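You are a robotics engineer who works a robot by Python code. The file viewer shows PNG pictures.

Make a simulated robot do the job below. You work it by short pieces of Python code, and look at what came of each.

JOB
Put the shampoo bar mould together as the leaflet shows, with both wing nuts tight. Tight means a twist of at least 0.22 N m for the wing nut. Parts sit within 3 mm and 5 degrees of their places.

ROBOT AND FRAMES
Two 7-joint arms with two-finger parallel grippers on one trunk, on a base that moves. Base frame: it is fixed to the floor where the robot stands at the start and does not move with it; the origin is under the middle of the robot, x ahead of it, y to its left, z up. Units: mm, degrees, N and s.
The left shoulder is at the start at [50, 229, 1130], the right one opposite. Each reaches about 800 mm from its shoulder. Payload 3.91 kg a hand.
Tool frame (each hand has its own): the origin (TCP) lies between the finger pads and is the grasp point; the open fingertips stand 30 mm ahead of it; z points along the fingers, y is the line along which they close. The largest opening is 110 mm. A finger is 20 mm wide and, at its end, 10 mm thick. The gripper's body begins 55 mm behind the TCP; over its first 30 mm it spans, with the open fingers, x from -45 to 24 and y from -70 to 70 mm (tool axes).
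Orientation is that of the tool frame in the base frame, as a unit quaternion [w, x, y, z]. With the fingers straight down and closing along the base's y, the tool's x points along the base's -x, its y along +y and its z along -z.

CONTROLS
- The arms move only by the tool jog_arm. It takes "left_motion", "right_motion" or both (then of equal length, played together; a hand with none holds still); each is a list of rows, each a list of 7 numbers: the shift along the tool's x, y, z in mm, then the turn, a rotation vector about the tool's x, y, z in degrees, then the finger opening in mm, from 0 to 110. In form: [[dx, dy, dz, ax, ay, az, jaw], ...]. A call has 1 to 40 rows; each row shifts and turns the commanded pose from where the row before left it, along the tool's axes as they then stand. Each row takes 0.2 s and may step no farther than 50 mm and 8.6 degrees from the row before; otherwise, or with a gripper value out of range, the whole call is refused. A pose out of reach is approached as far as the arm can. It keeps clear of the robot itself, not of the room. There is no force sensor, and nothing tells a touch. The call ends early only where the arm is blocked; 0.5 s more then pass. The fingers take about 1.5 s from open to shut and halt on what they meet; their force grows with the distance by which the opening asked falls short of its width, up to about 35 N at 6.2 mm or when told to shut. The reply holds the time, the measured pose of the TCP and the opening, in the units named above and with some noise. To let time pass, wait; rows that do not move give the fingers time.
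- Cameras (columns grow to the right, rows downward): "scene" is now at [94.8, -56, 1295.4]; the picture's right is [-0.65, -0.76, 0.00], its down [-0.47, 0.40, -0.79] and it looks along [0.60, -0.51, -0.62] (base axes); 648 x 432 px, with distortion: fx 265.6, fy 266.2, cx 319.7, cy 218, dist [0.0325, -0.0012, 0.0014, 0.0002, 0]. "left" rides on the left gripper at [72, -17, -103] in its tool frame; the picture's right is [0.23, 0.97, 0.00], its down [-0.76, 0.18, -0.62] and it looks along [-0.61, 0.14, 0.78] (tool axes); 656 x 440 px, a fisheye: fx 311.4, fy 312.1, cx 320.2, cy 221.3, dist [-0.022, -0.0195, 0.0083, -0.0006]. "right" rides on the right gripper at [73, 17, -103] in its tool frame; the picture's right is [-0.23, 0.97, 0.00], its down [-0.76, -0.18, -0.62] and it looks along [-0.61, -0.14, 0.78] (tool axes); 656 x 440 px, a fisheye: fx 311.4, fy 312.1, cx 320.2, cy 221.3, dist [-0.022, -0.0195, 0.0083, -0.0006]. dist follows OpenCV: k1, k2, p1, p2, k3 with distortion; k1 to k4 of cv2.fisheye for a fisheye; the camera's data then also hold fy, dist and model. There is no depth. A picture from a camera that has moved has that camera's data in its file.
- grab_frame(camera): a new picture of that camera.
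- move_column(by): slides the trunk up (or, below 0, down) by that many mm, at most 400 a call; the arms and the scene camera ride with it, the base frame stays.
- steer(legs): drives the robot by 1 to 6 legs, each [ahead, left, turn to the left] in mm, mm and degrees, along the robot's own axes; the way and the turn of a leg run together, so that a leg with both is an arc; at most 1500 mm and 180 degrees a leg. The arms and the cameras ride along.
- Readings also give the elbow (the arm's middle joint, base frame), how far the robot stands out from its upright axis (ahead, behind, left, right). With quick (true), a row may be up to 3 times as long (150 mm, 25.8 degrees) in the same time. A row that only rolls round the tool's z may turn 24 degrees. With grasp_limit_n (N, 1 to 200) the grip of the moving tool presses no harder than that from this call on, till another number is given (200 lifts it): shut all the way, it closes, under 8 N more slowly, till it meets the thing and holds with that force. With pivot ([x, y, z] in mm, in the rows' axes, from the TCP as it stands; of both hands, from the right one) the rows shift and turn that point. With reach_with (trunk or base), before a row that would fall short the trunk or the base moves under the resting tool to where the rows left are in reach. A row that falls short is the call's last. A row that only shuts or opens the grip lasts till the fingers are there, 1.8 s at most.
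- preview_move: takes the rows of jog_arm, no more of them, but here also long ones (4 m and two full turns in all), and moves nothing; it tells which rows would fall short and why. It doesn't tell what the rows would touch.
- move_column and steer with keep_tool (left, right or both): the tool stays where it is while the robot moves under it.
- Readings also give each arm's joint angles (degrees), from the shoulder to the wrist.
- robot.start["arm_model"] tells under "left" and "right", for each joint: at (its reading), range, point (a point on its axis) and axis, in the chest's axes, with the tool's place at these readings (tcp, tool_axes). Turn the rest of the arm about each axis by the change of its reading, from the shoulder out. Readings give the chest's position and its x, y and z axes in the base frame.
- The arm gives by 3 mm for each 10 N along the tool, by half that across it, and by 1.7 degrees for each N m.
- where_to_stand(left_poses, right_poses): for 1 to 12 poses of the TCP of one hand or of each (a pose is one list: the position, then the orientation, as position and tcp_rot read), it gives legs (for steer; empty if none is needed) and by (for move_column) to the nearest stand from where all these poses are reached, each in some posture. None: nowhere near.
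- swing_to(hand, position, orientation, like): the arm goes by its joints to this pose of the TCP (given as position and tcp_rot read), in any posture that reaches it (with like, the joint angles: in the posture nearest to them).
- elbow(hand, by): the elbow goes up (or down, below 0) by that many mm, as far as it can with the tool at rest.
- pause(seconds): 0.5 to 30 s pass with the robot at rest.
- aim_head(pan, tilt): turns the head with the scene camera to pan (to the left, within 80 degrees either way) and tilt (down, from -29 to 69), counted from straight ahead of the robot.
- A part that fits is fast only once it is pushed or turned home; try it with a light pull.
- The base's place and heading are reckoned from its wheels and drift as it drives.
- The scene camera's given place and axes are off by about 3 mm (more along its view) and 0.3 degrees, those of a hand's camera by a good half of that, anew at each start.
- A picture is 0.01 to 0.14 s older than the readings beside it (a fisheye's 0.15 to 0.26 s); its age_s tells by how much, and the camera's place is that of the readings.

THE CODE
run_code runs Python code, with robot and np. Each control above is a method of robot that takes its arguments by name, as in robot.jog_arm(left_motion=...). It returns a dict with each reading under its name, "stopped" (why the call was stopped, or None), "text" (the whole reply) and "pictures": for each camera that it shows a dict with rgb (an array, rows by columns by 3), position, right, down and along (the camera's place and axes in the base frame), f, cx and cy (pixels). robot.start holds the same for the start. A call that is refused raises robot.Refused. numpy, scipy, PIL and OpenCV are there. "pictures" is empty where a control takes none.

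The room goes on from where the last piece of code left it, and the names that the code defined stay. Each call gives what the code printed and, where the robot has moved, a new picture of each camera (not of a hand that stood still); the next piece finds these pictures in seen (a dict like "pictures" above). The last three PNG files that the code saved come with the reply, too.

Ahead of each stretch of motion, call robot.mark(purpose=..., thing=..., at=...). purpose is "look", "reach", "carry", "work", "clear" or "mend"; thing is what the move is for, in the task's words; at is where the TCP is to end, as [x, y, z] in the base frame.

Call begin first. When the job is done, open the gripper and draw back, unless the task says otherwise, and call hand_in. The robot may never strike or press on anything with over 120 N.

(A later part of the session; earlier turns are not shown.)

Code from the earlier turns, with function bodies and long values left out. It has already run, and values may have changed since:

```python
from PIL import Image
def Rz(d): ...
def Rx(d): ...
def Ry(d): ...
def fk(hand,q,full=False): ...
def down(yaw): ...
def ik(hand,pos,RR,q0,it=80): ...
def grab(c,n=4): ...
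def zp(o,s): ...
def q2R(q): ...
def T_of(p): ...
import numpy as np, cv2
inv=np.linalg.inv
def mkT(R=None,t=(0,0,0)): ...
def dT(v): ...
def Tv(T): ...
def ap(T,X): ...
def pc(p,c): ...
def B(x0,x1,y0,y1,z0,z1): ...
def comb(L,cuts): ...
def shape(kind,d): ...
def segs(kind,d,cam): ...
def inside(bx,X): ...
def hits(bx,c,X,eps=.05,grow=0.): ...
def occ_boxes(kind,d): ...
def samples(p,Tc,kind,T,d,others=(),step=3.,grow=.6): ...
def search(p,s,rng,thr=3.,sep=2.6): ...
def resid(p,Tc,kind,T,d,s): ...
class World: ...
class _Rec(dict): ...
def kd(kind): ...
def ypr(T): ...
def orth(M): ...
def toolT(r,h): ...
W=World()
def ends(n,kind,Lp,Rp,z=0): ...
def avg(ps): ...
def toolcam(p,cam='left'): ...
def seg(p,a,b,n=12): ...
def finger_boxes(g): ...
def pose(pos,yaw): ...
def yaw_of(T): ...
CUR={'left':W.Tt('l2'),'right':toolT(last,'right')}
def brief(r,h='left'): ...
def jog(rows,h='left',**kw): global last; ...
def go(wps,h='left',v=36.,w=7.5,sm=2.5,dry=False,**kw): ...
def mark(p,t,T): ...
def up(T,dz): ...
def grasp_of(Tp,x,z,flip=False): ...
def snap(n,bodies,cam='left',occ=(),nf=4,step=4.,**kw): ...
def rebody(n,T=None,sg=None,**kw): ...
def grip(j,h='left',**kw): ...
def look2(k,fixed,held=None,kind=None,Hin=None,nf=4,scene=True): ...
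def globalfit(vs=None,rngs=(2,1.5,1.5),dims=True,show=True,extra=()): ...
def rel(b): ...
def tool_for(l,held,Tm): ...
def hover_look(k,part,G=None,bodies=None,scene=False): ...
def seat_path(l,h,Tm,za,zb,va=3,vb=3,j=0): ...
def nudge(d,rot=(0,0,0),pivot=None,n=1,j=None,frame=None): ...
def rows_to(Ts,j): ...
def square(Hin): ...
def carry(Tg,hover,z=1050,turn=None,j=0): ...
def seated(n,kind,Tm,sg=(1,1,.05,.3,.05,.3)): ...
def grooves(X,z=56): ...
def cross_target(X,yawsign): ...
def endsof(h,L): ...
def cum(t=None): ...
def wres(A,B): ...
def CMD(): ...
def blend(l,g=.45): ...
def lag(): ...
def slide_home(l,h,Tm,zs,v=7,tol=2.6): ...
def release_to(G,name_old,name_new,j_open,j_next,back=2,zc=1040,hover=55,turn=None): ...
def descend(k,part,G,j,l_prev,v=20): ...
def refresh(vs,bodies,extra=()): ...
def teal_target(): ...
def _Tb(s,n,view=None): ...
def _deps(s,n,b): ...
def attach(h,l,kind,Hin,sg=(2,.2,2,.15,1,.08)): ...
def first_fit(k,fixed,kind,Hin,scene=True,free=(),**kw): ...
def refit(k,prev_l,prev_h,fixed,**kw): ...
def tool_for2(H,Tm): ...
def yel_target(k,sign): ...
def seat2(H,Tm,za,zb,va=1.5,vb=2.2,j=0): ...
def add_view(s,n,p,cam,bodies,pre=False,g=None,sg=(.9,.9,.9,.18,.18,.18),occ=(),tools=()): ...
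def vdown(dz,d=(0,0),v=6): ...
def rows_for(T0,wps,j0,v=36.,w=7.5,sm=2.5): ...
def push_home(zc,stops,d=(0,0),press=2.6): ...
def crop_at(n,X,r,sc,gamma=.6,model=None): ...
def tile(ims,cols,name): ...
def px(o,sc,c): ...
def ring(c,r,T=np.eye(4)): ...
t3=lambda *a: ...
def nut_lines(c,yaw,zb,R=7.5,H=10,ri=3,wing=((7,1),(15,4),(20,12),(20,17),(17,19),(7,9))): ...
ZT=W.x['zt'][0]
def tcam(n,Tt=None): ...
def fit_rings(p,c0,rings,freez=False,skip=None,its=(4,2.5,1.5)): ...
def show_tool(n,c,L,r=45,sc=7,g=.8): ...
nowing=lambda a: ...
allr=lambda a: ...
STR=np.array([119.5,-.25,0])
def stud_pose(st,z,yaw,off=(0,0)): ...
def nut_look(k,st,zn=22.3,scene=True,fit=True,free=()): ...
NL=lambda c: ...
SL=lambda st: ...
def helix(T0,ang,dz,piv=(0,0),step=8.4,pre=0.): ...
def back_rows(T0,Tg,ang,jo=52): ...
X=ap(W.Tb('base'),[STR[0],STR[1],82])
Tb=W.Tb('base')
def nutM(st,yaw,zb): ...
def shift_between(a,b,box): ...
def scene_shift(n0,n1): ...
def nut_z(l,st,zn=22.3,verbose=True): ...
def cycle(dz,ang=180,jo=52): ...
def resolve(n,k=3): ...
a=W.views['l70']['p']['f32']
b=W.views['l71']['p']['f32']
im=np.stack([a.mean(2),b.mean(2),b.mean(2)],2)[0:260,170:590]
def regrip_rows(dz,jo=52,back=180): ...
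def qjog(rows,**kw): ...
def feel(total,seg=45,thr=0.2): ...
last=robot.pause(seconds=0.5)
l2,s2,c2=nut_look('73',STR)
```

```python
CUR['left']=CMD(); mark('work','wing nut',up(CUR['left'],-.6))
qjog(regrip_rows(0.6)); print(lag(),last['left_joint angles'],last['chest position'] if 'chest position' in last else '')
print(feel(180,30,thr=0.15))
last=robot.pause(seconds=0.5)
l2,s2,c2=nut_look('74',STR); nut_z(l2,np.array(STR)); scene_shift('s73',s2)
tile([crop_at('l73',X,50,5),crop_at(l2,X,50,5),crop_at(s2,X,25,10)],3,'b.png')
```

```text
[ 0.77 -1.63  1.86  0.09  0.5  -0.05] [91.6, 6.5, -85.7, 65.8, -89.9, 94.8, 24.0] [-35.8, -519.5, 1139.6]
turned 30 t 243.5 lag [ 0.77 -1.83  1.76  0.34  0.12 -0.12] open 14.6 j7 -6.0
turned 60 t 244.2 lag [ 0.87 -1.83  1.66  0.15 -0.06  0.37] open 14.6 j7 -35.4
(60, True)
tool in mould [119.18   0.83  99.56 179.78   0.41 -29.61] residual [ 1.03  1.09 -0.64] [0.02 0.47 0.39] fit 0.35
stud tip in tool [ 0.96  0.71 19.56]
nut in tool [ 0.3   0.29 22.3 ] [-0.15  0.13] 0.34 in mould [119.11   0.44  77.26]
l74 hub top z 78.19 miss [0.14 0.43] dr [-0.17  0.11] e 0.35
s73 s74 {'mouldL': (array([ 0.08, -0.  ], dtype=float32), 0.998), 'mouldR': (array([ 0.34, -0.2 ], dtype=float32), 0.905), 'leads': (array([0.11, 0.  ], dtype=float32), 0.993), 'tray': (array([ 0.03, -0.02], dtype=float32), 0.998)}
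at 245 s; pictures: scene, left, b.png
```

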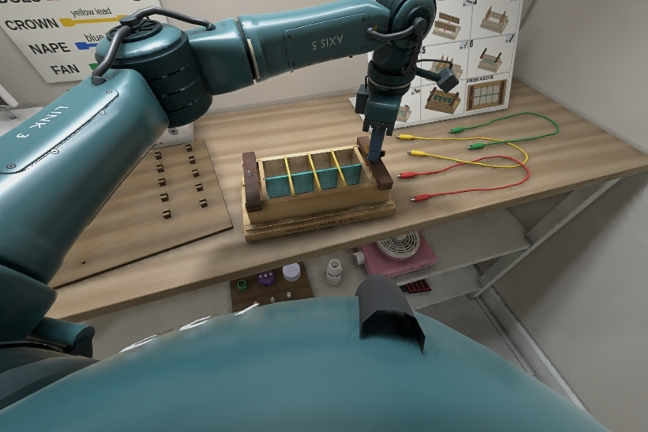

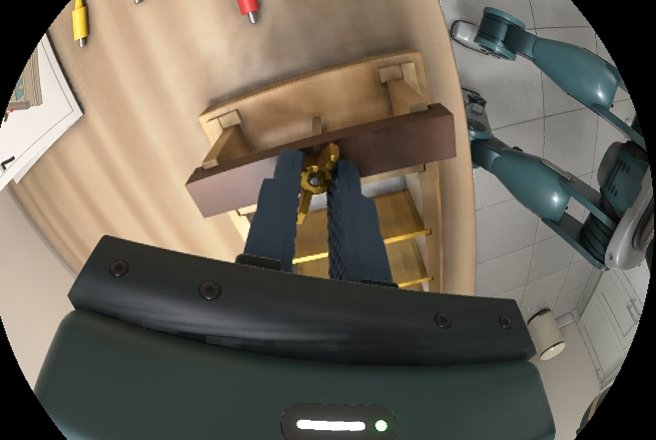

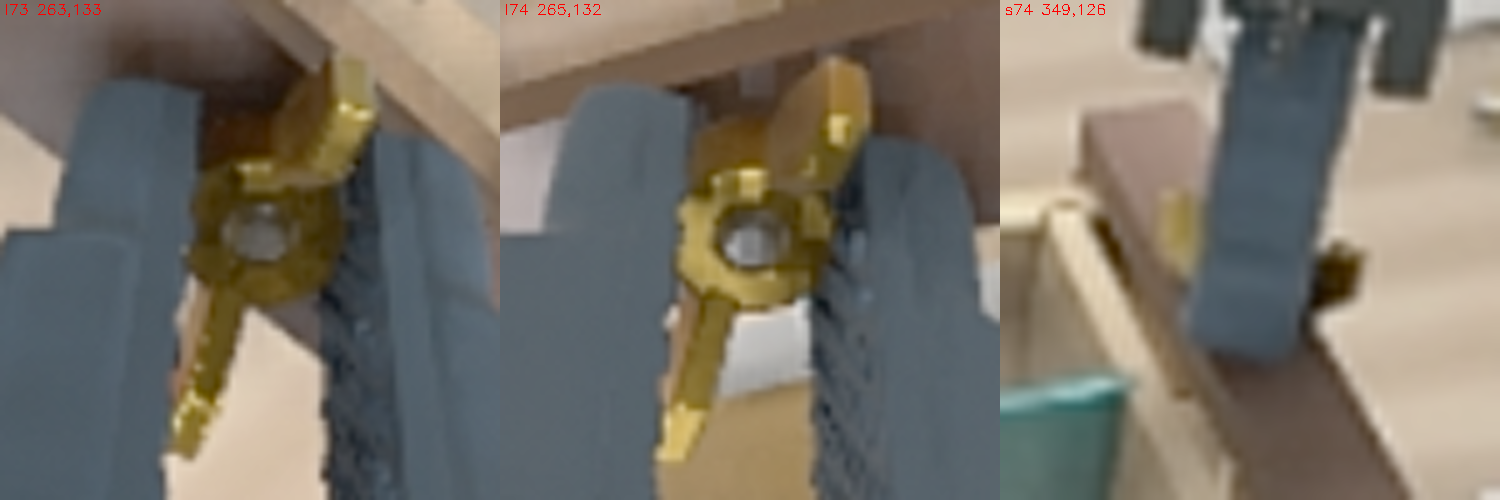

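```python
print(feel(8,8,thr=0.6))
last=robot.pause(seconds=0.5)
l2,s2,c2=nut_look('75',STR,free=('BR',)); nut_z(l2,np.array(STR)); scene_shift('s73',s2); print(rel('BR'))
tile([crop_at('l74',X,50,5),crop_at(l2,X,50,5),crop_at(s2,X,25,10)],3,'b.png')
```

```text
turned 8 t 245.2 lag [ 0.87 -2.03  1.66  0.4  -0.1  -0.08] open 14.5 j7 -43.9
(8, False)
tool in mould [118.87   0.68  99.77 179.74   0.25 -38.04] residual [ 0.72  0.93 -0.43] [-0.05  0.35 -0.04] fit 0.26
stud tip in tool [ 1.15  0.26 19.77]
nut in tool [ 0.25  0.54 22.3 ] [0.01 0.01] 0.32 in mould [118.6    0.08  77.48]
l75 hub top z 79.11 miss [-0.07 -0.14] dr [ 0.04 -0.03] e 0.32
s73 s75 {'mouldL': (array([ 0.13, -0.05], dtype=float32), 0.996), 'mouldR': (array([ 0.34, -0.18], dtype=float32), 0.901), 'leads': (array([0.06, 0.03], dtype=float32), 0.995), 'tray': (array([ 0.08, -0.04], dtype=float32), 0.996)}
[[  0.    -1.     0.   118.92]
 [  1.     0.    -0.    -0.42]
 [  0.     0.     1.    55.8 ]
 [  0.     0.     0.     1.  ]]
at 246 s; pictures: scene, left, b.png
```

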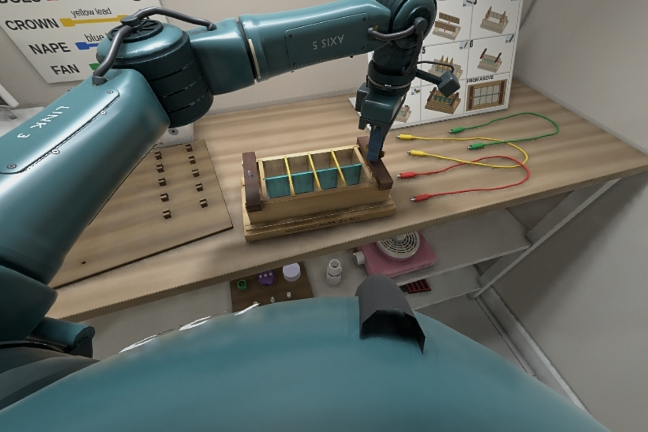

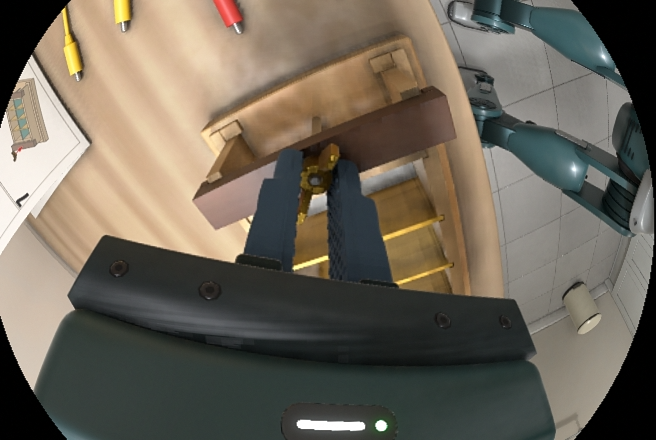

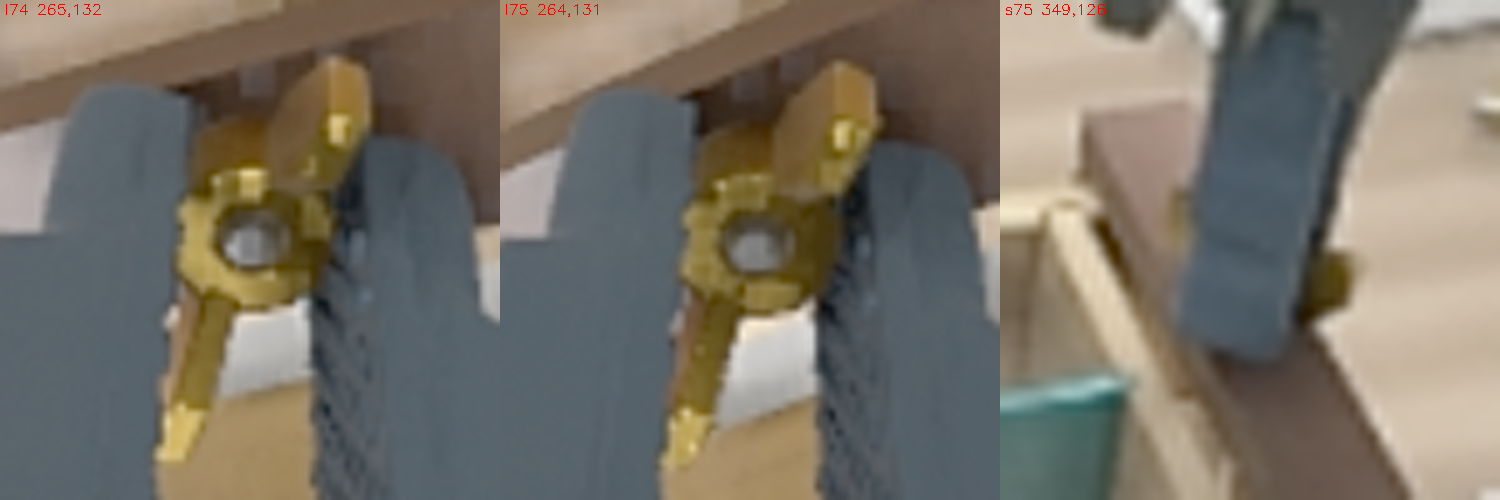

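```python
CR=[]
def nutcrop(txt='',n=3):
    p=grab('left',n); im=cv2.resize((np.clip(p['f32'][135:235,275:360]/255,0,1)**.6*255).astype(np.uint8),None,fx=4,fy=4,interpolation=cv2.INTER_CUBIC)
    cv2.putText(im,txt,(4,14),0,.5,(255,0,0),1); CR.append(im); return im
def feel(total,seg=28,thr=0.3):
    done=0
    while done<total-1e-6:
        a=min(seg,total-done); n=int(np.ceil(a/16)); r=qjog([[0,0,0,0,0,a/n,0.]]*n); done+=a; e=lag()
        print('turned',done,'yaw',round(yaw_of(CMD()),1),'t',r['time_s'],'lag',np.round(e,2),'open',r['left_opening'],'j7',r['left_joint angles'][6]); nutcrop('%.0f lag %.2f'%(yaw_of(CMD()),e[5]))
        if e[5]>thr or r['stopped']: return done,True
    return done,False
nutcrop('before')
print(feel(112,28))
tile(list(CR),min(len(CR),4),'b.png')
```

```text
turned 28 yaw 190.2 t 246.5 lag [ 0.97 -2.13  1.56  0.35 -0.08 -0.05] open 14.5 j7 -71.8
turned 56 yaw 162.2 t 247.2 lag [ 0.47 -2.03  1.56  0.1  -0.13  0.02] open 14.4 j7 -99.7
turned 84 yaw 134.2 t 248.0 lag [ 0.27 -1.83  1.46  0.15  0.06  0.05] open 14.1 j7 -127.7
turned 112 yaw 106.2 t 248.7 lag [ 0.47 -1.73  1.36  0.23  0.11  0.11] open 14.1 j7 -155.6
(112, False)
at 249 s; pictures: scene, left, b.png
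```

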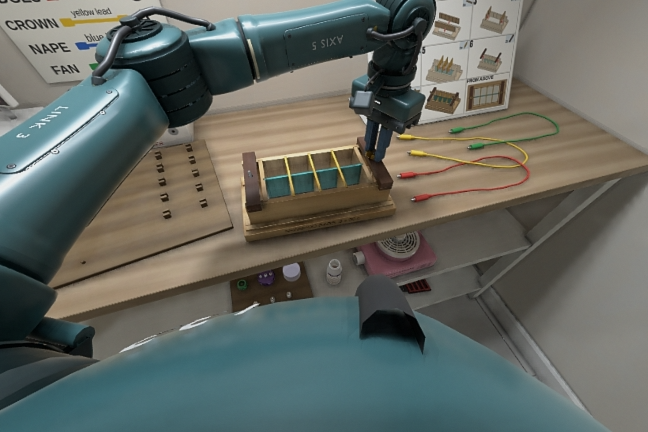

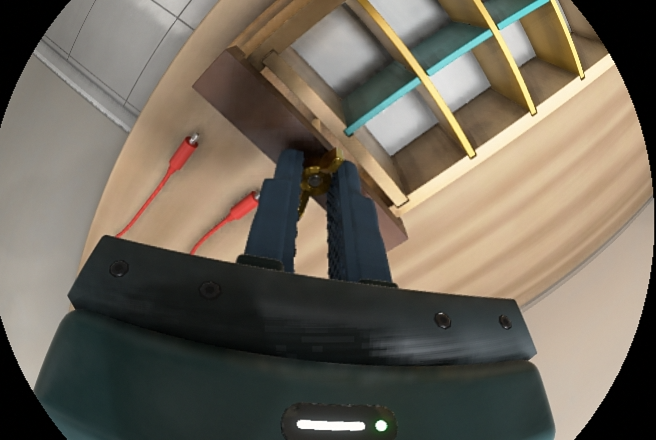

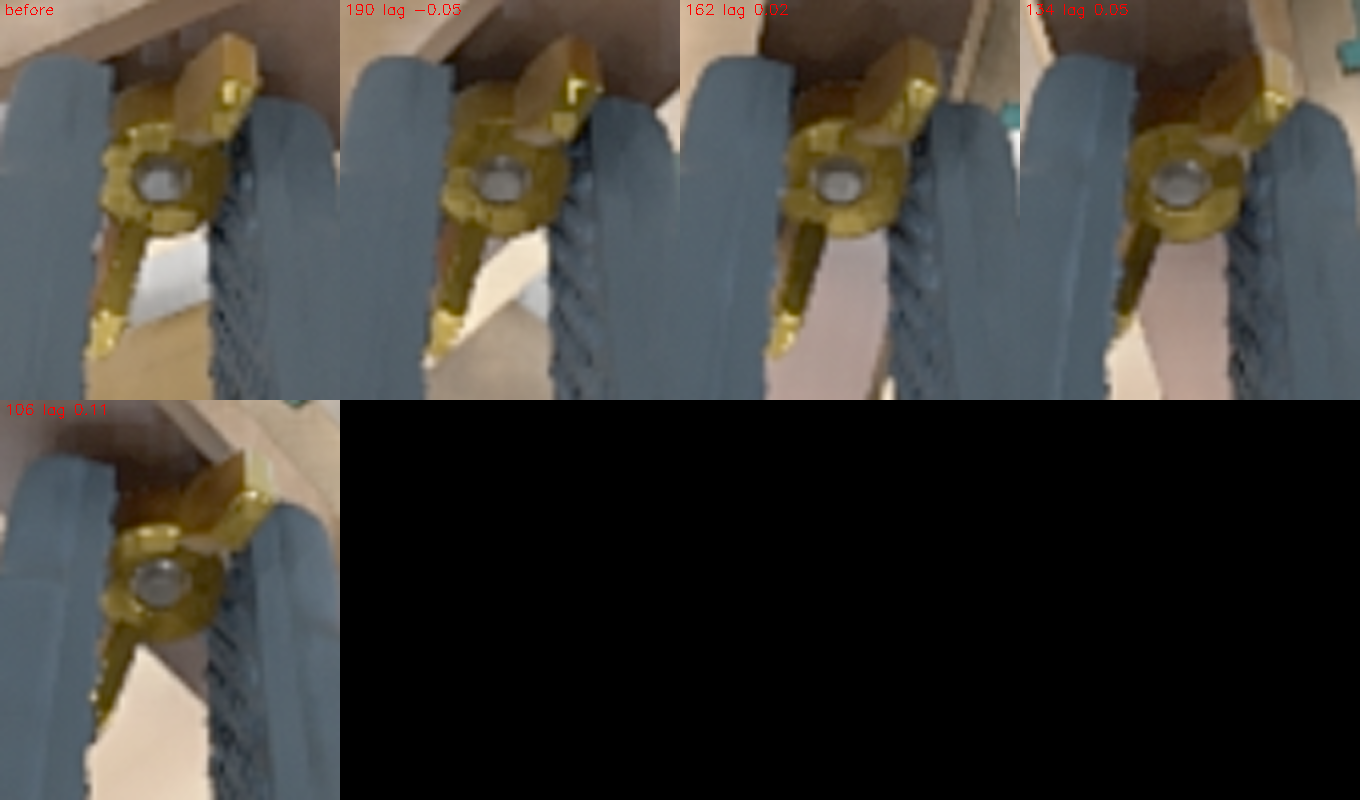

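```python
last=robot.pause(seconds=0.5)
l2,s2,c2=nut_look('76',STR,free=('BR',)); zt=nut_z(l2,np.array(STR)); scene_shift('s73',s2); print(ypr(rel('BR')))
ym=yaw_of(inv(Tb)@W.Tt(l2)); print(ym)
def wing_lines(c,yaw,zb,t=1.75,wing=((6.5,2),(15,5),(20.5,12),(20.5,17),(17,20),(6.5,10))):
    T=Tb@mkT(Rz(yaw),[c[0],c[1],zb]); L=[ring((0,0,10),7.5,T),ring((0,0,10),3.3,T)]
    for s_ in(-1,1):
        for y in(-t,t): L.append(ap(T,[[s_*a,y,b] for a,b in wing[2:]]))
    return L
X=ap(Tb,[STR[0],STR[1],78])
ims=[crop_at(l2,X,45,5,model=wing_lines(STR,ym+d,68)) for d in(-15,-22,-29)]
ym3=yaw_of(inv(Tb)@W.Tt('l73'))
ims+=[crop_at('l73',X,45,5,model=wing_lines(STR,ym3+d,68.4)) for d in(-8,-15,-22)]
tile(ims,3,'b.png')
tile([crop_at('s73',X,20,16),crop_at(s2,X,20,16)],2,'a.png')
```

```text
tool in mould [ 118.91   -0.82  100.08 -179.99   -0.02 -149.91] residual [ 0.76 -0.57 -0.13] [-0.01  0.01  0.09] fit 0.2
stud tip in tool [-0.8   0.21 20.07]
nut in tool [-0.81  0.4  22.3 ] [ 0.11 -0.23] 0.26 in mould [119.41  -0.07  77.77]
l76 hub top z 77.86 miss [-0.11  0.12] dr [ 0.14 -0.23] e 0.26
s73 s76 {'mouldL': (array([ 0.12, -0.03], dtype=float32), 0.996), 'mouldR': (array([0.18, 0.02], dtype=float32), 0.985), 'leads': (array([0.06, 0.03], dtype=float32), 0.996), 'tray': (array([ 0.06, -0.02], dtype=float32), 0.997)}
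[119.61  -0.84  55.8    0.01  -0.    89.71]
210.09395456423255
at 249 s; pictures: scene, b.png, a.png
```

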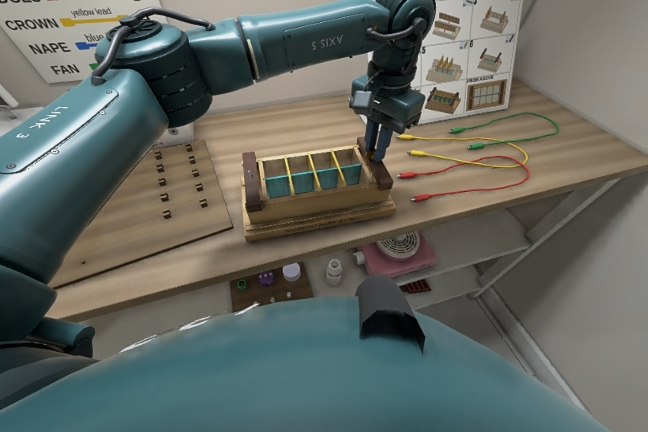

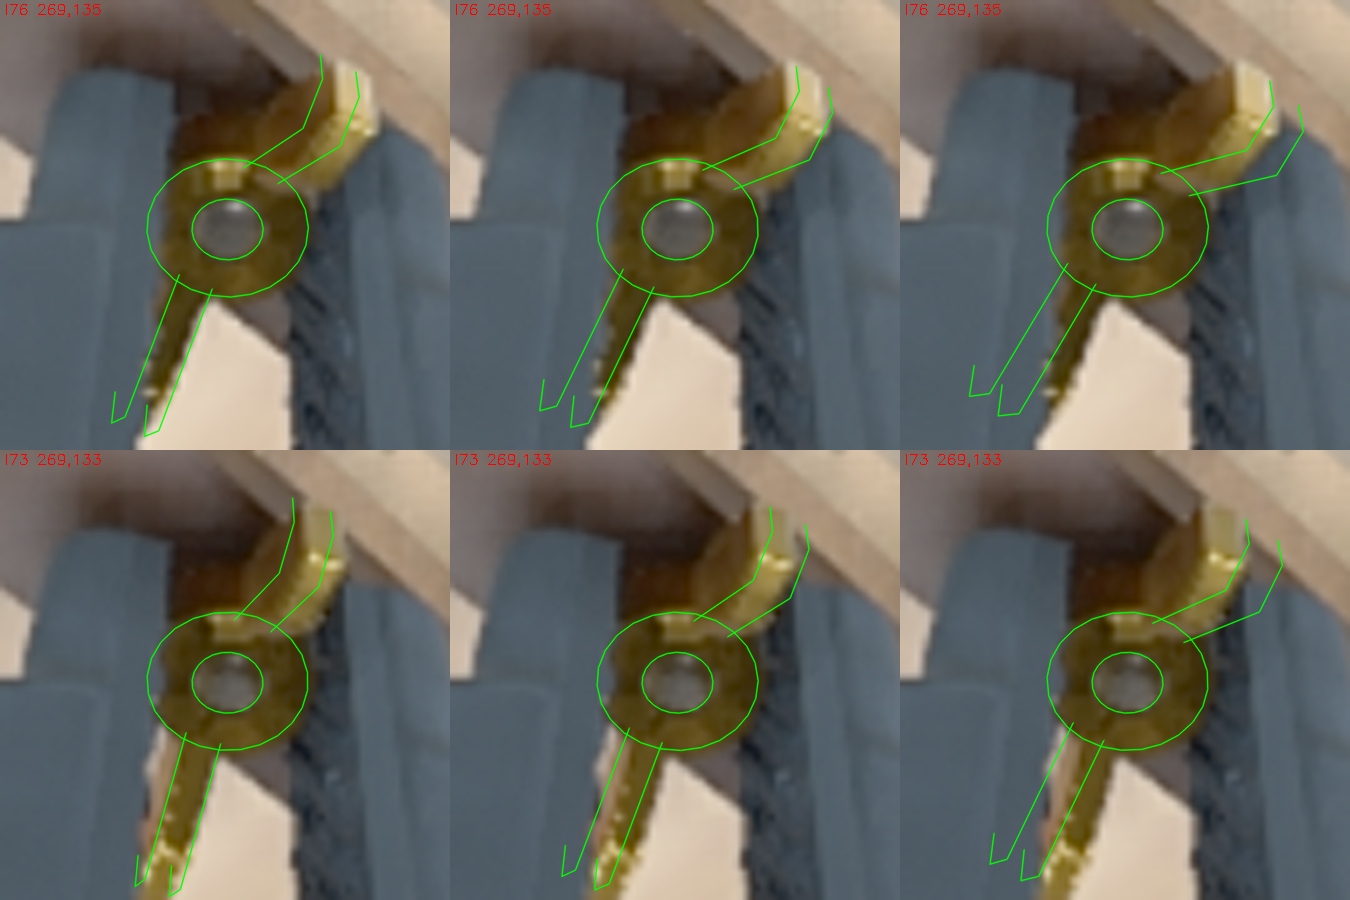

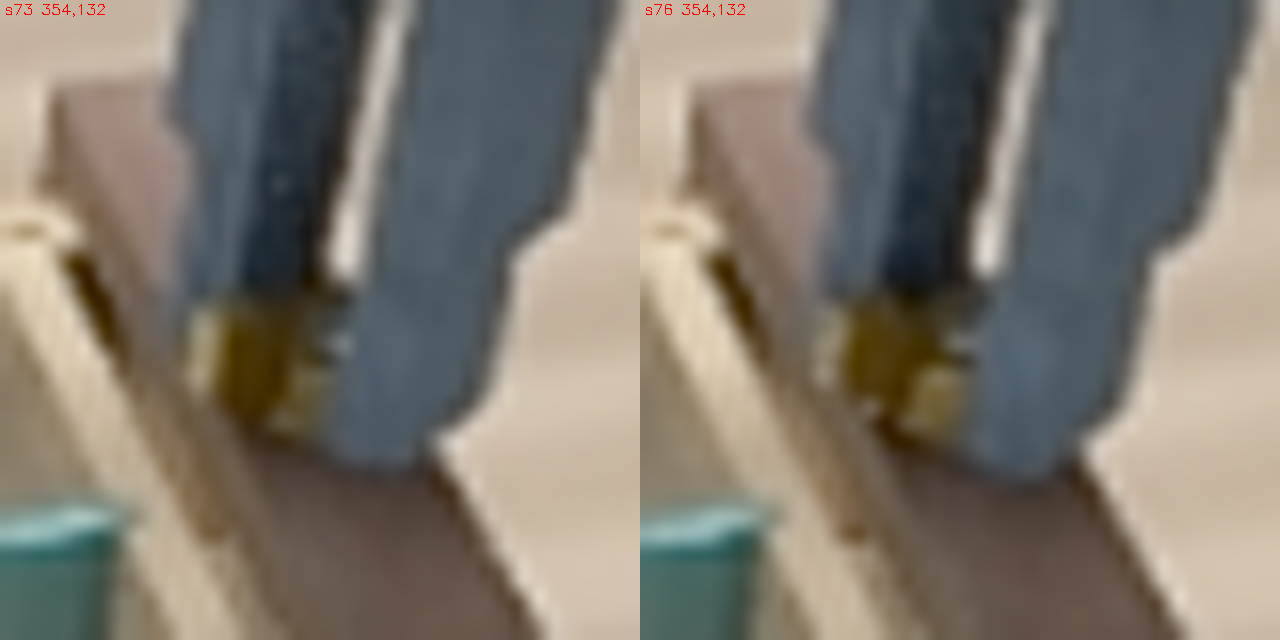

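```python
CUR['left']=CMD(); mark('work','wing nut',CUR['left'])
qjog(regrip_rows(0.0,back=160)); print(lag(),last['left_joint angles'],last['left_opening'])
CR.clear(); nutcrop('gripped')
print(feel(45,15,thr=0.5))
tile(list(CR),min(len(CR),4),'b.png')
```

```text
[ 0.47 -1.53  2.36  0.24 -0.09 -0.12] [92.1, 6.4, -86.2, 66.0, -89.7, 94.7, 4.2] 15.2
turned 15 yaw 251.2 t 253.3 lag [ 0.57 -1.53  2.36  0.39 -0.15  0.14] open 15.2 j7 -10.6
turned 30 yaw 236.2 t 253.9 lag [ 0.77 -1.53  2.36  0.05 -0.1  -0.2 ] open 15.2 j7 -25.8
turned 45 yaw 221.2 t 254.5 lag [ 0.87 -1.73  2.26  0.36  0.01 -0.19] open 15.2 j7 -41.0
(45, False)
at 254 s; pictures: scene, left, b.png
```

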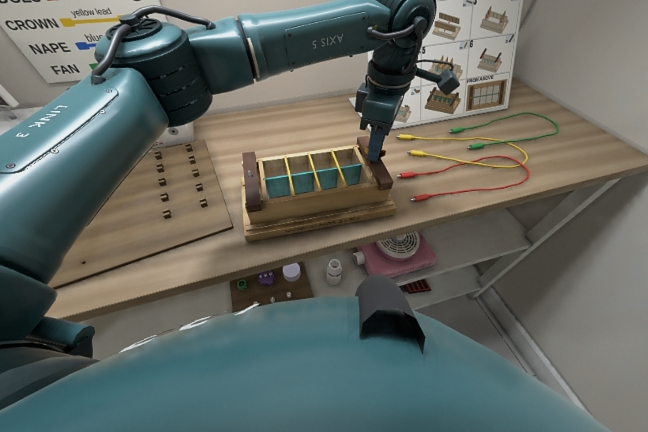

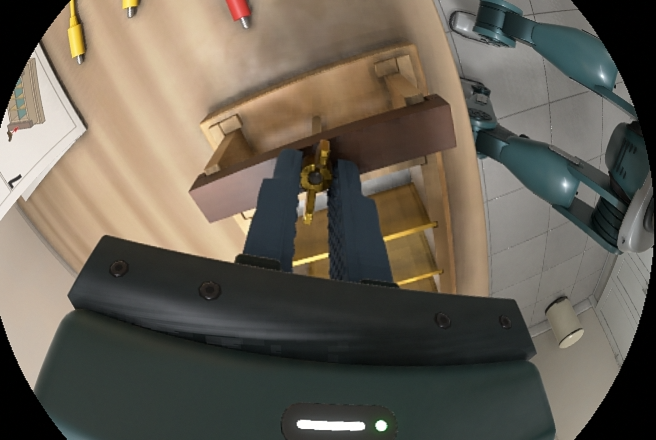

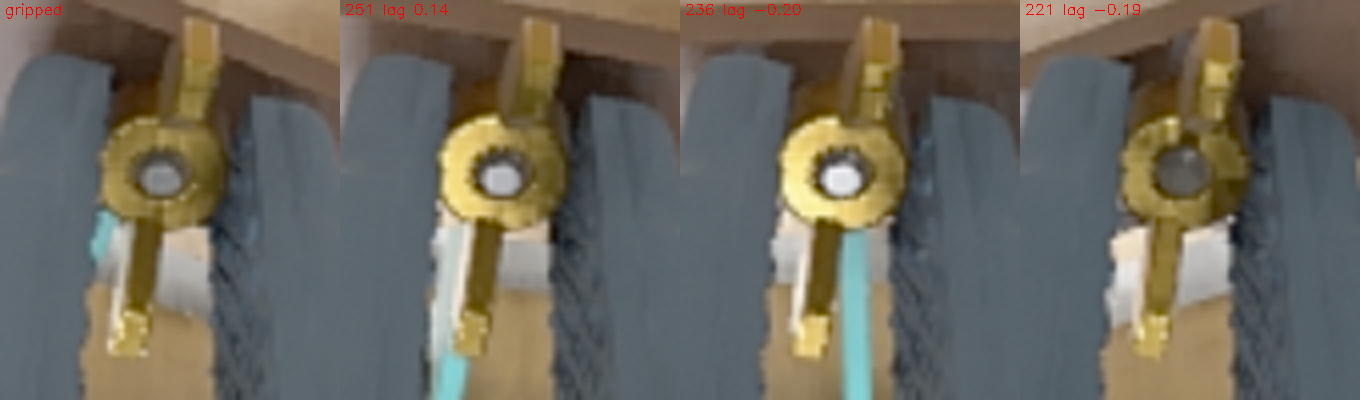

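```python
CR.clear()
print(feel(115,29,thr=0.4))
last=robot.pause(seconds=0.5)
l2,s2,c2=nut_look('77',STR,free=('BR',)); zt=nut_z(l2,np.array(STR)); scene_shift('s73',s2); print(ypr(rel('BR')))
tile(list(CR),min(len(CR),4),'b.png')
```

```text
turned 29 yaw 192.2 t 255.3 lag [ 1.07 -1.93  2.16  0.2   0.25 -0.09] open 15.2 j7 -70.0
turned 58 yaw 163.2 t 256.1 lag [-0.03 -2.33  1.66  0.11 -0.02  0.05] open 15.2 j7 -98.8
turned 87 yaw 134.2 t 256.8 lag [-0.23 -2.63  1.56  0.32 -0.13 -0.16] open 15.2 j7 -127.9
turned 115 yaw 106.2 t 257.9 lag [-0.33 -2.63  1.56  0.07  0.09 -0.46] open 15.2 j7 -156.1
(115, False)
tool in mould [ 119.72   -0.34  100.65 -179.91    0.01 -150.2 ] residual [ 1.57 -0.09  0.45] [-0.07 -0.05 -0.2 ] fit 0.18
stud tip in tool [ 0.15  0.22 20.65]
nut in tool [ 0.65  0.33 22.3 ] [ 0.24 -0.15] 0.23 in mould [119.01  -0.4   78.35]
l77 hub top z 77.57 miss [-0.14  0.16] dr [ 0.24 -0.15] e 0.23
s73 s77 {'mouldL': (array([0.02, 0.  ], dtype=float32), 0.998), 'mouldR': (array([0.11, 0.09], dtype=float32), 0.984), 'leads': (array([ 0.08, -0.02], dtype=float32), 0.998), 'tray': (array([-0.06,  0.01], dtype=float32), 0.998)}
[119.62  -0.84  55.8    0.01  -0.    89.74]
at 258 s; pictures: scene, left, b.png
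```

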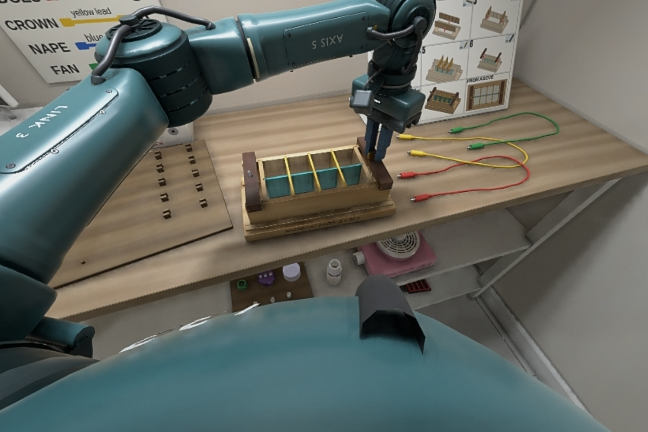

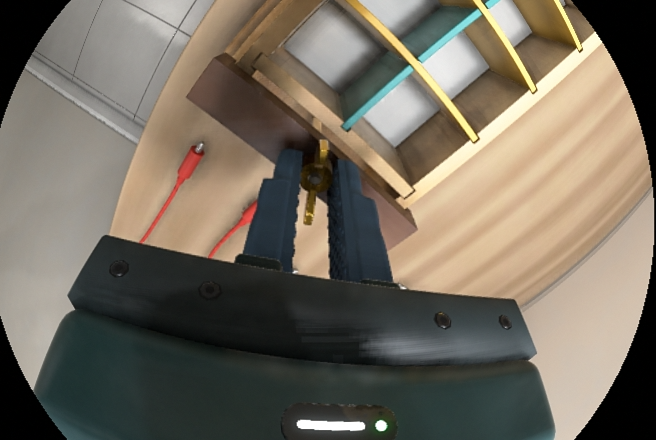

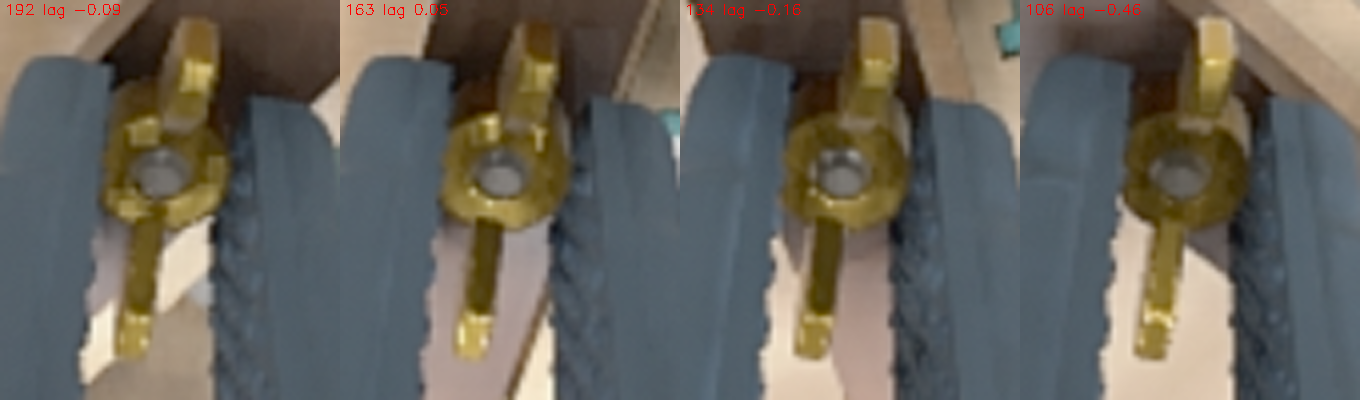

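```python
CUR['left']=CMD(); mark('work','wing nut',up(CUR['left'],-.5))
qjog(regrip_rows(0.5,back=180)); print(lag(),last['left_joint angles'],last['left_opening'])
CR.clear(); nutcrop('gripped')
print(feel(180,30,thr=0.4))
tile(list(CR),min(len(CR),4),'b.png')
```

```text
[-0.53 -2.13  1.96  0.39  0.14 -0.21] [91.1, 6.3, -84.9, 65.7, -91.0, 95.4, 23.9] 15.2
turned 30 yaw 256.2 t 263.1 lag [ 0.57 -1.83  1.76  0.07 -0.09 -0.37] open 15.2 j7 -6.0
turned 60 yaw 226.2 t 264.0 lag [ 0.67 -1.73  1.66  0.2  -0.17 -0.25] open 15.2 j7 -35.9
turned 90 yaw 196.2 t 264.7 lag [ 0.67 -1.93  1.56  0.32  0.16 -0.17] open 15.2 j7 -66.1
turned 120 yaw 166.2 t 265.5 lag [ 0.67 -1.93  1.46  0.37  0.19 -0.29] open 15.2 j7 -96.0
turned 150 yaw 136.2 t 266.6 lag [ 0.57 -1.93  1.46  0.21 -0.09 -0.09] open 15.2 j7 -125.8
turned 180 yaw 106.2 t 267.4 lag [ 0.77 -1.93  1.36  0.11  0.34 -0.05] open 15.2 j7 -155.8
(180, False)
at 267 s; pictures: scene, b.png
```

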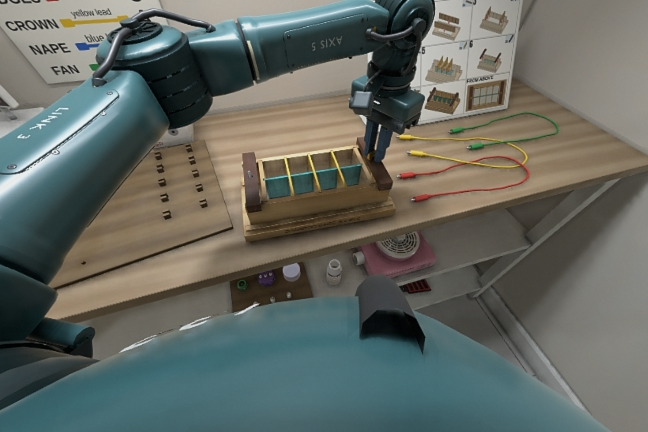

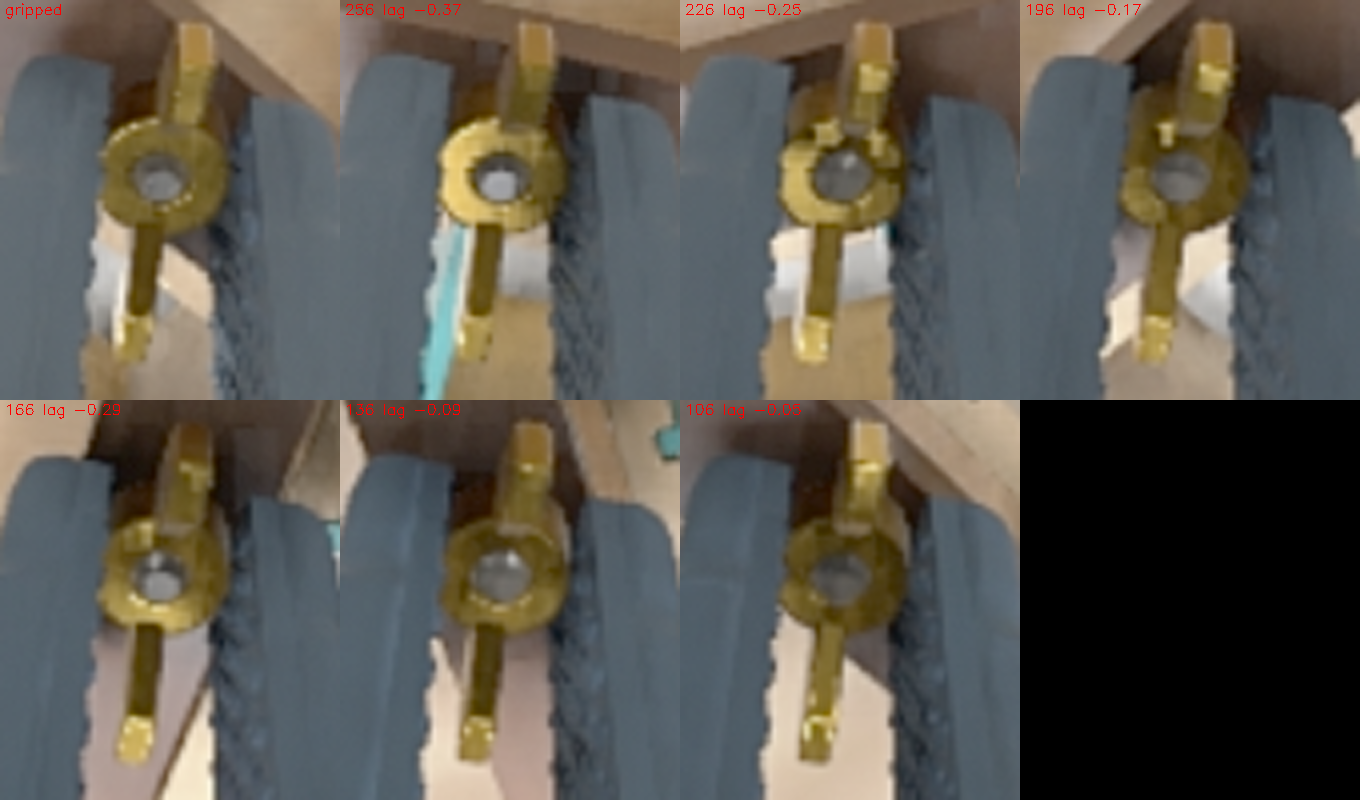

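```python
CUR['left']=CMD(); mark('work','wing nut',up(CUR['left'],-.3))
qjog(regrip_rows(0.3,back=180)); print(lag(),last['left_joint angles'],last['left_opening'])
CR.clear(); nutcrop('gripped')
print(feel(60,20,thr=0.35))
tile(list(CR),min(len(CR),4),'b.png')
```

```text
[ 0.57 -1.63  2.16  0.07  0.09 -0.05] [91.6, 6.4, -85.8, 65.9, -90.2, 94.8, 24.3] 15.2
turned 20 yaw 266.2 t 272.6 lag [-0.23 -1.73  2.06  0.32 -0.17 -0.12] open 14.6 j7 4.3
turned 40 yaw 246.2 t 273.3 lag [ 0.27 -1.93  2.16  0.19  0.13 -0.07] open 13.8 j7 -15.9
turned 60 yaw 226.2 t 274.0 lag [ 0.17 -1.93  2.06  0.21  0.09  0.11] open 13.8 j7 -35.7
(60, False)
at 274 s; pictures: scene, left, b.png
```

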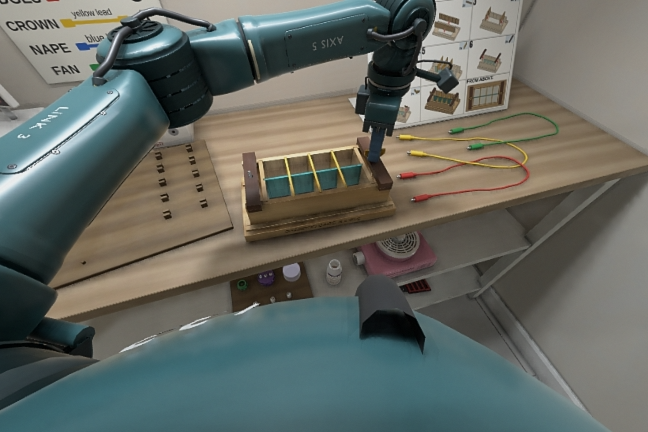

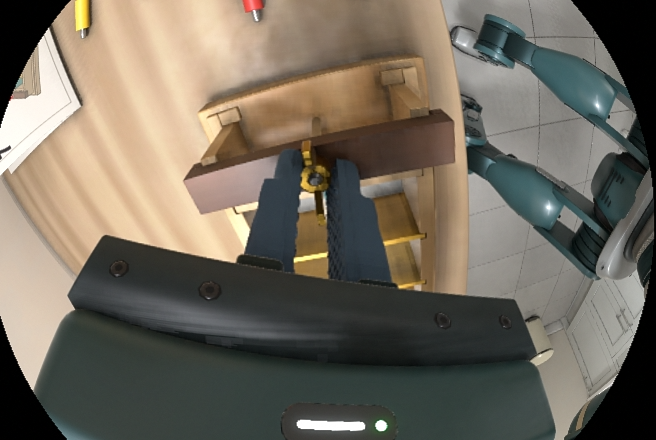

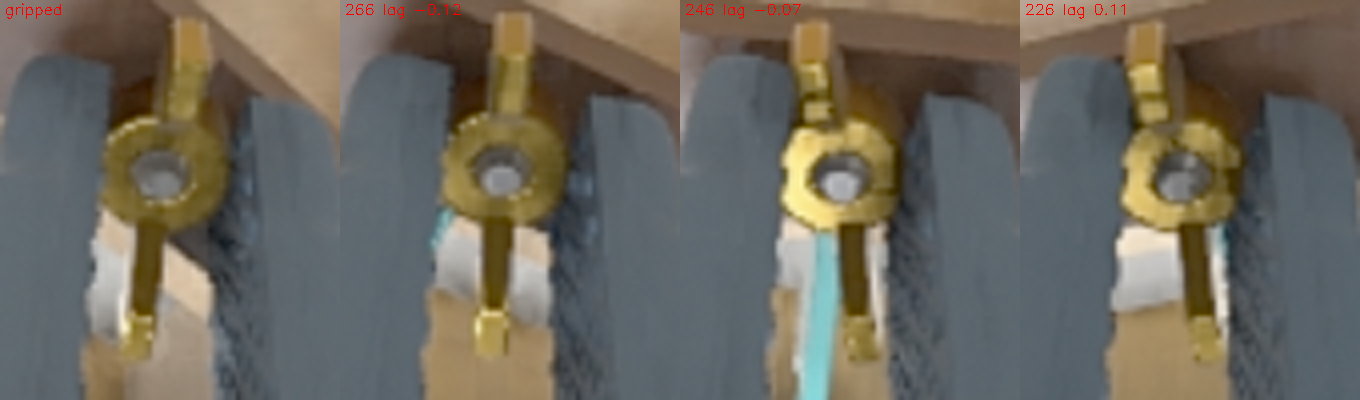

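```python
CR.clear(); nutcrop('before')
print(feel(36,12,thr=0.42))
tile(list(CR),min(len(CR),4),'b.png')
```

```text
turned 12 yaw 214.2 t 274.5 lag [ 0.07 -1.93  2.06  0.14 -0.08  0.29] open 13.9 j7 -47.5
turned 24 yaw 202.2 t 275.0 lag [ 0.17 -2.03  2.06  0.29  0.29  0.22] open 13.9 j7 -59.7
turned 36 yaw 190.2 t 275.6 lag [ 0.17 -1.93  2.06  0.24 -0.09  0.76] open 14.1 j7 -71.1
(36, True)
at 276 s; pictures: scene, left, b.png
```

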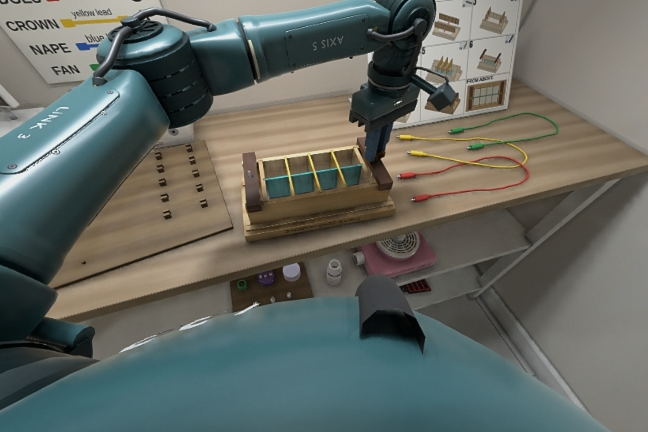

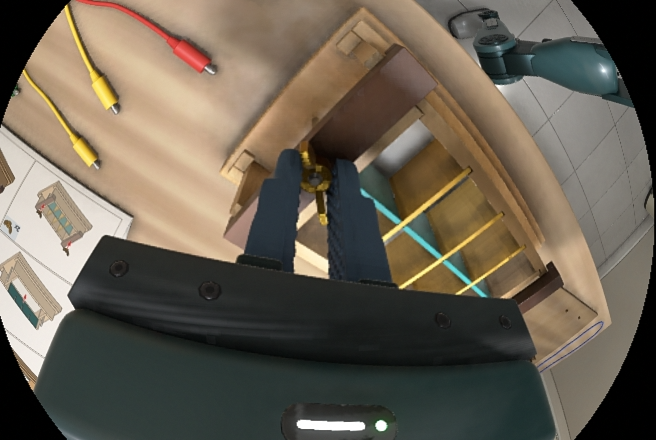

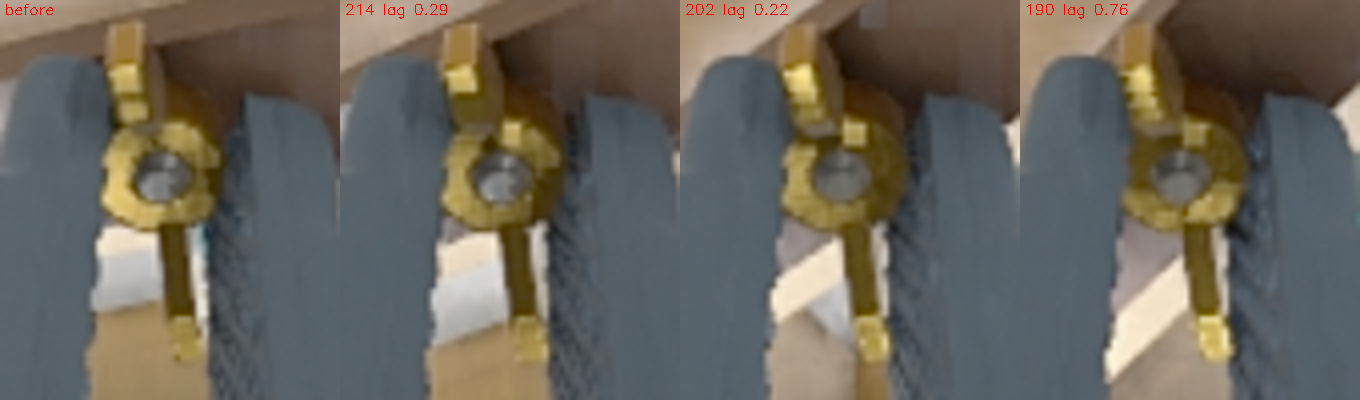

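```python
CR.clear(); nutcrop('before')
print(feel(10,10,thr=0.42))
last=robot.pause(seconds=0.5); print(lag())
l2,s2,c2=nut_look('78',STR,free=('BR',)); zt=nut_z(l2,np.array(STR)); scene_shift('s73',s2); print(ypr(rel('BR')))
tile(list(CR),min(len(CR),4),'b.png')
```

```text
turned 10 yaw 180.2 t 276.1 lag [ 0.17 -1.93  2.06  0.11  0.    0.88] open 14.2 j7 -81.0
(10, True)
[ 0.17 -1.93  2.06  0.34  0.    0.77]
tool in mould [119.33  -0.04 100.01 179.89   0.02 -75.34] residual [1.18 0.21 0.61] [-0.    0.11  0.66] fit 0.24
stud tip in tool [ 0.25 -0.15 20.01]
nut in tool [-0.27  0.58 22.3 ] [-0.08 -0.  ] 0.27 in mould [118.66   0.06  77.71]
l78 hub top z 78.8 miss [-0.55 -0.28] dr [-0.07 -0.  ] e 0.28
s73 s78 {'mouldL': (array([0.21, 0.37], dtype=float32), 0.985), 'mouldR': (array([0.06, 0.32], dtype=float32), 0.932), 'leads': (array([-0.29,  0.35], dtype=float32), 0.953), 'tray': (array([0.28, 0.32], dtype=float32), 0.966)}
[119.05  -0.8   55.8    0.    -0.    89.88]
at 277 s; pictures: scene, left, b.png
```

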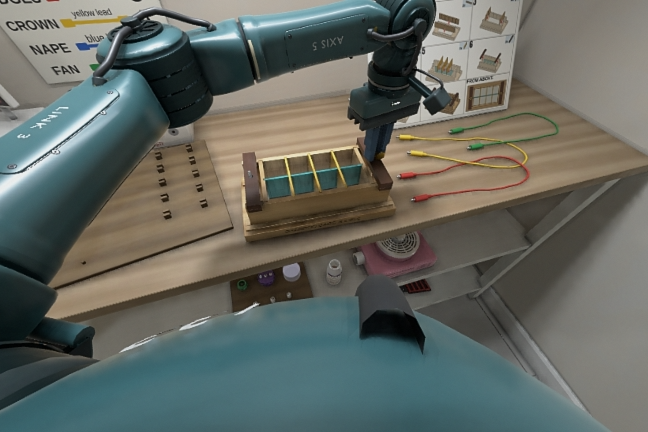

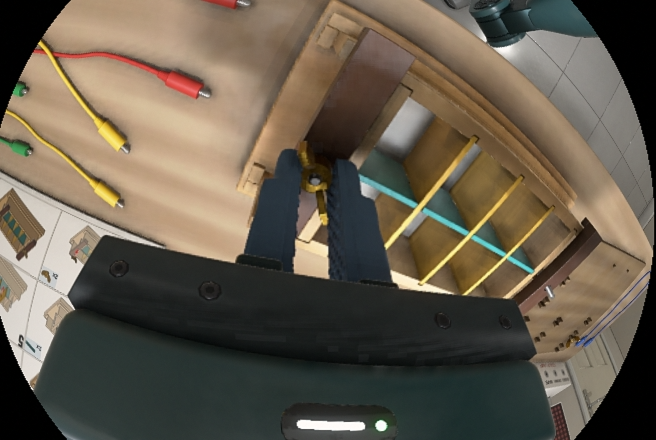

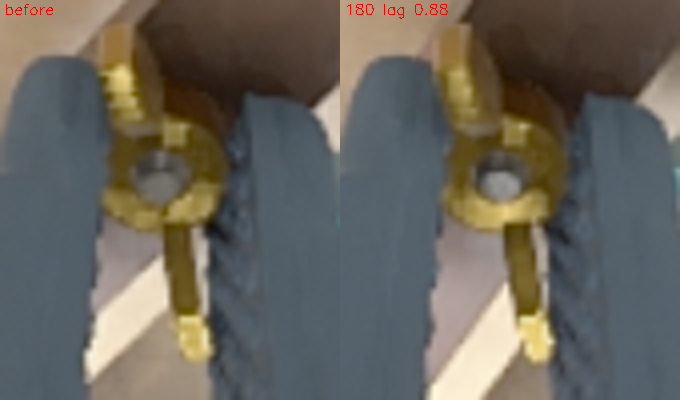

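```python
CR.clear(); nutcrop('before')
print(feel(12,12,thr=0.42))
last=robot.pause(seconds=0.5); print(lag())
l2,s2,c2=nut_look('79',STR,free=('BR',)); scene_shift('s78',s2); print(ypr(rel('BR')))
tile(list(CR),min(len(CR),4),'b.png')
```

```text
turned 12 yaw 168.2 t 277.1 lag [ 0.27 -1.93  2.06  0.24  0.09  0.94] open 14.5 j7 -92.9
(12, True)
[ 0.27 -1.93  2.06  0.34 -0.04  0.71]
tool in mould [119.26   0.07  99.77 179.85  -0.14 -87.18] residual [1.11 0.32 0.37] [-0.14  0.14  0.82] fit 0.22
stud tip in tool [ 0.29 -0.27 19.77]
nut in tool [-0.2   0.64 22.3 ] [-0.19 -0.03] 0.26 in mould [118.55   0.19  77.47]
s78 s79 {'mouldL': (array([-0.06,  0.01], dtype=float32), 0.998), 'mouldR': (array([ 0.09, -0.03], dtype=float32), 0.992), 'leads': (array([ 0.08, -0.02], dtype=float32), 0.998), 'tray': (array([-0.04,  0.04], dtype=float32), 0.998)}
[119.17  -0.74  55.8    0.    -0.    89.64]
at 278 s; pictures: scene, left, b.png
```

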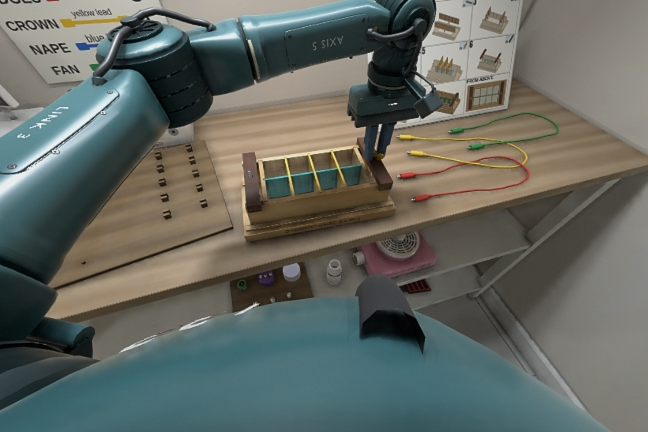

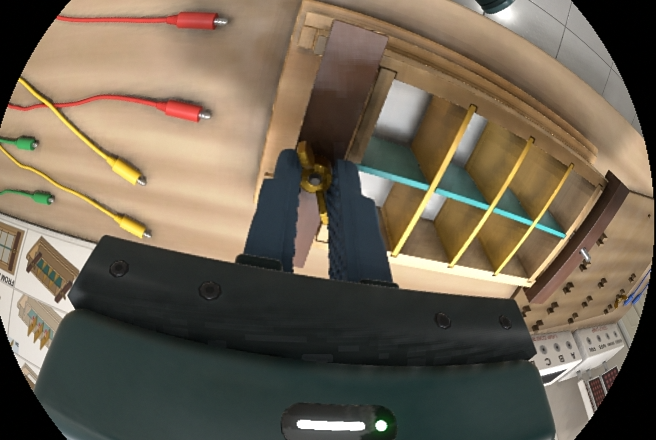

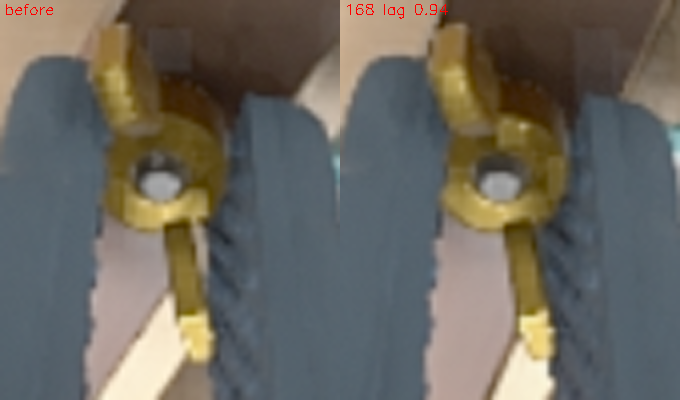

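```python
CUR['left']=CMD(); T0=CUR['left'].copy(); mark('clear','wing nut',up(T0,1040-T0[2,3]))
print('loaded',lag(),last['left_joint angles'][6])
qjog([[0,0,0,0,0,0,30.]]); print('free',lag(),last['left_joint angles'][6],last['left_opening'])
N2=np.array([666.4,-174.65]); YW=315.5
def wing_pose(c,yaw,z,r=19.): return pose([c[0],c[1],z],yaw)@mkT(None,[-r,0,0])
G=wing_pose(N2,YW,ZT+32.5); print(ypr(G))
a=up(T0,35); a2=up(T0,1040-T0[2,3]); b=up(G,1025-G[2,3]); turn=YW-yaw_of(T0); print(turn)
mid=pose((a2[:3,3]+b[:3,3])/2,yaw_of(T0)+turn/2)
wps=[(a,30,22),(a2,28,30),(mid,24),(b,20),(up(G,50),20,22)]
path=go(wps,w=8.3,dry=True)
```

```text
loaded [ 0.27 -1.93  2.06  0.34 -0.04  0.71] -93.1
free [-0.73 -2.63  2.06  0.35  0.08 -0.21] -94.0 30.5
[ 652.85 -161.33  901.81  180.      0.    -44.5 ]
147.34999999999994
30 rows
every row is in reach
at 278 s; pictures: scene, left
```

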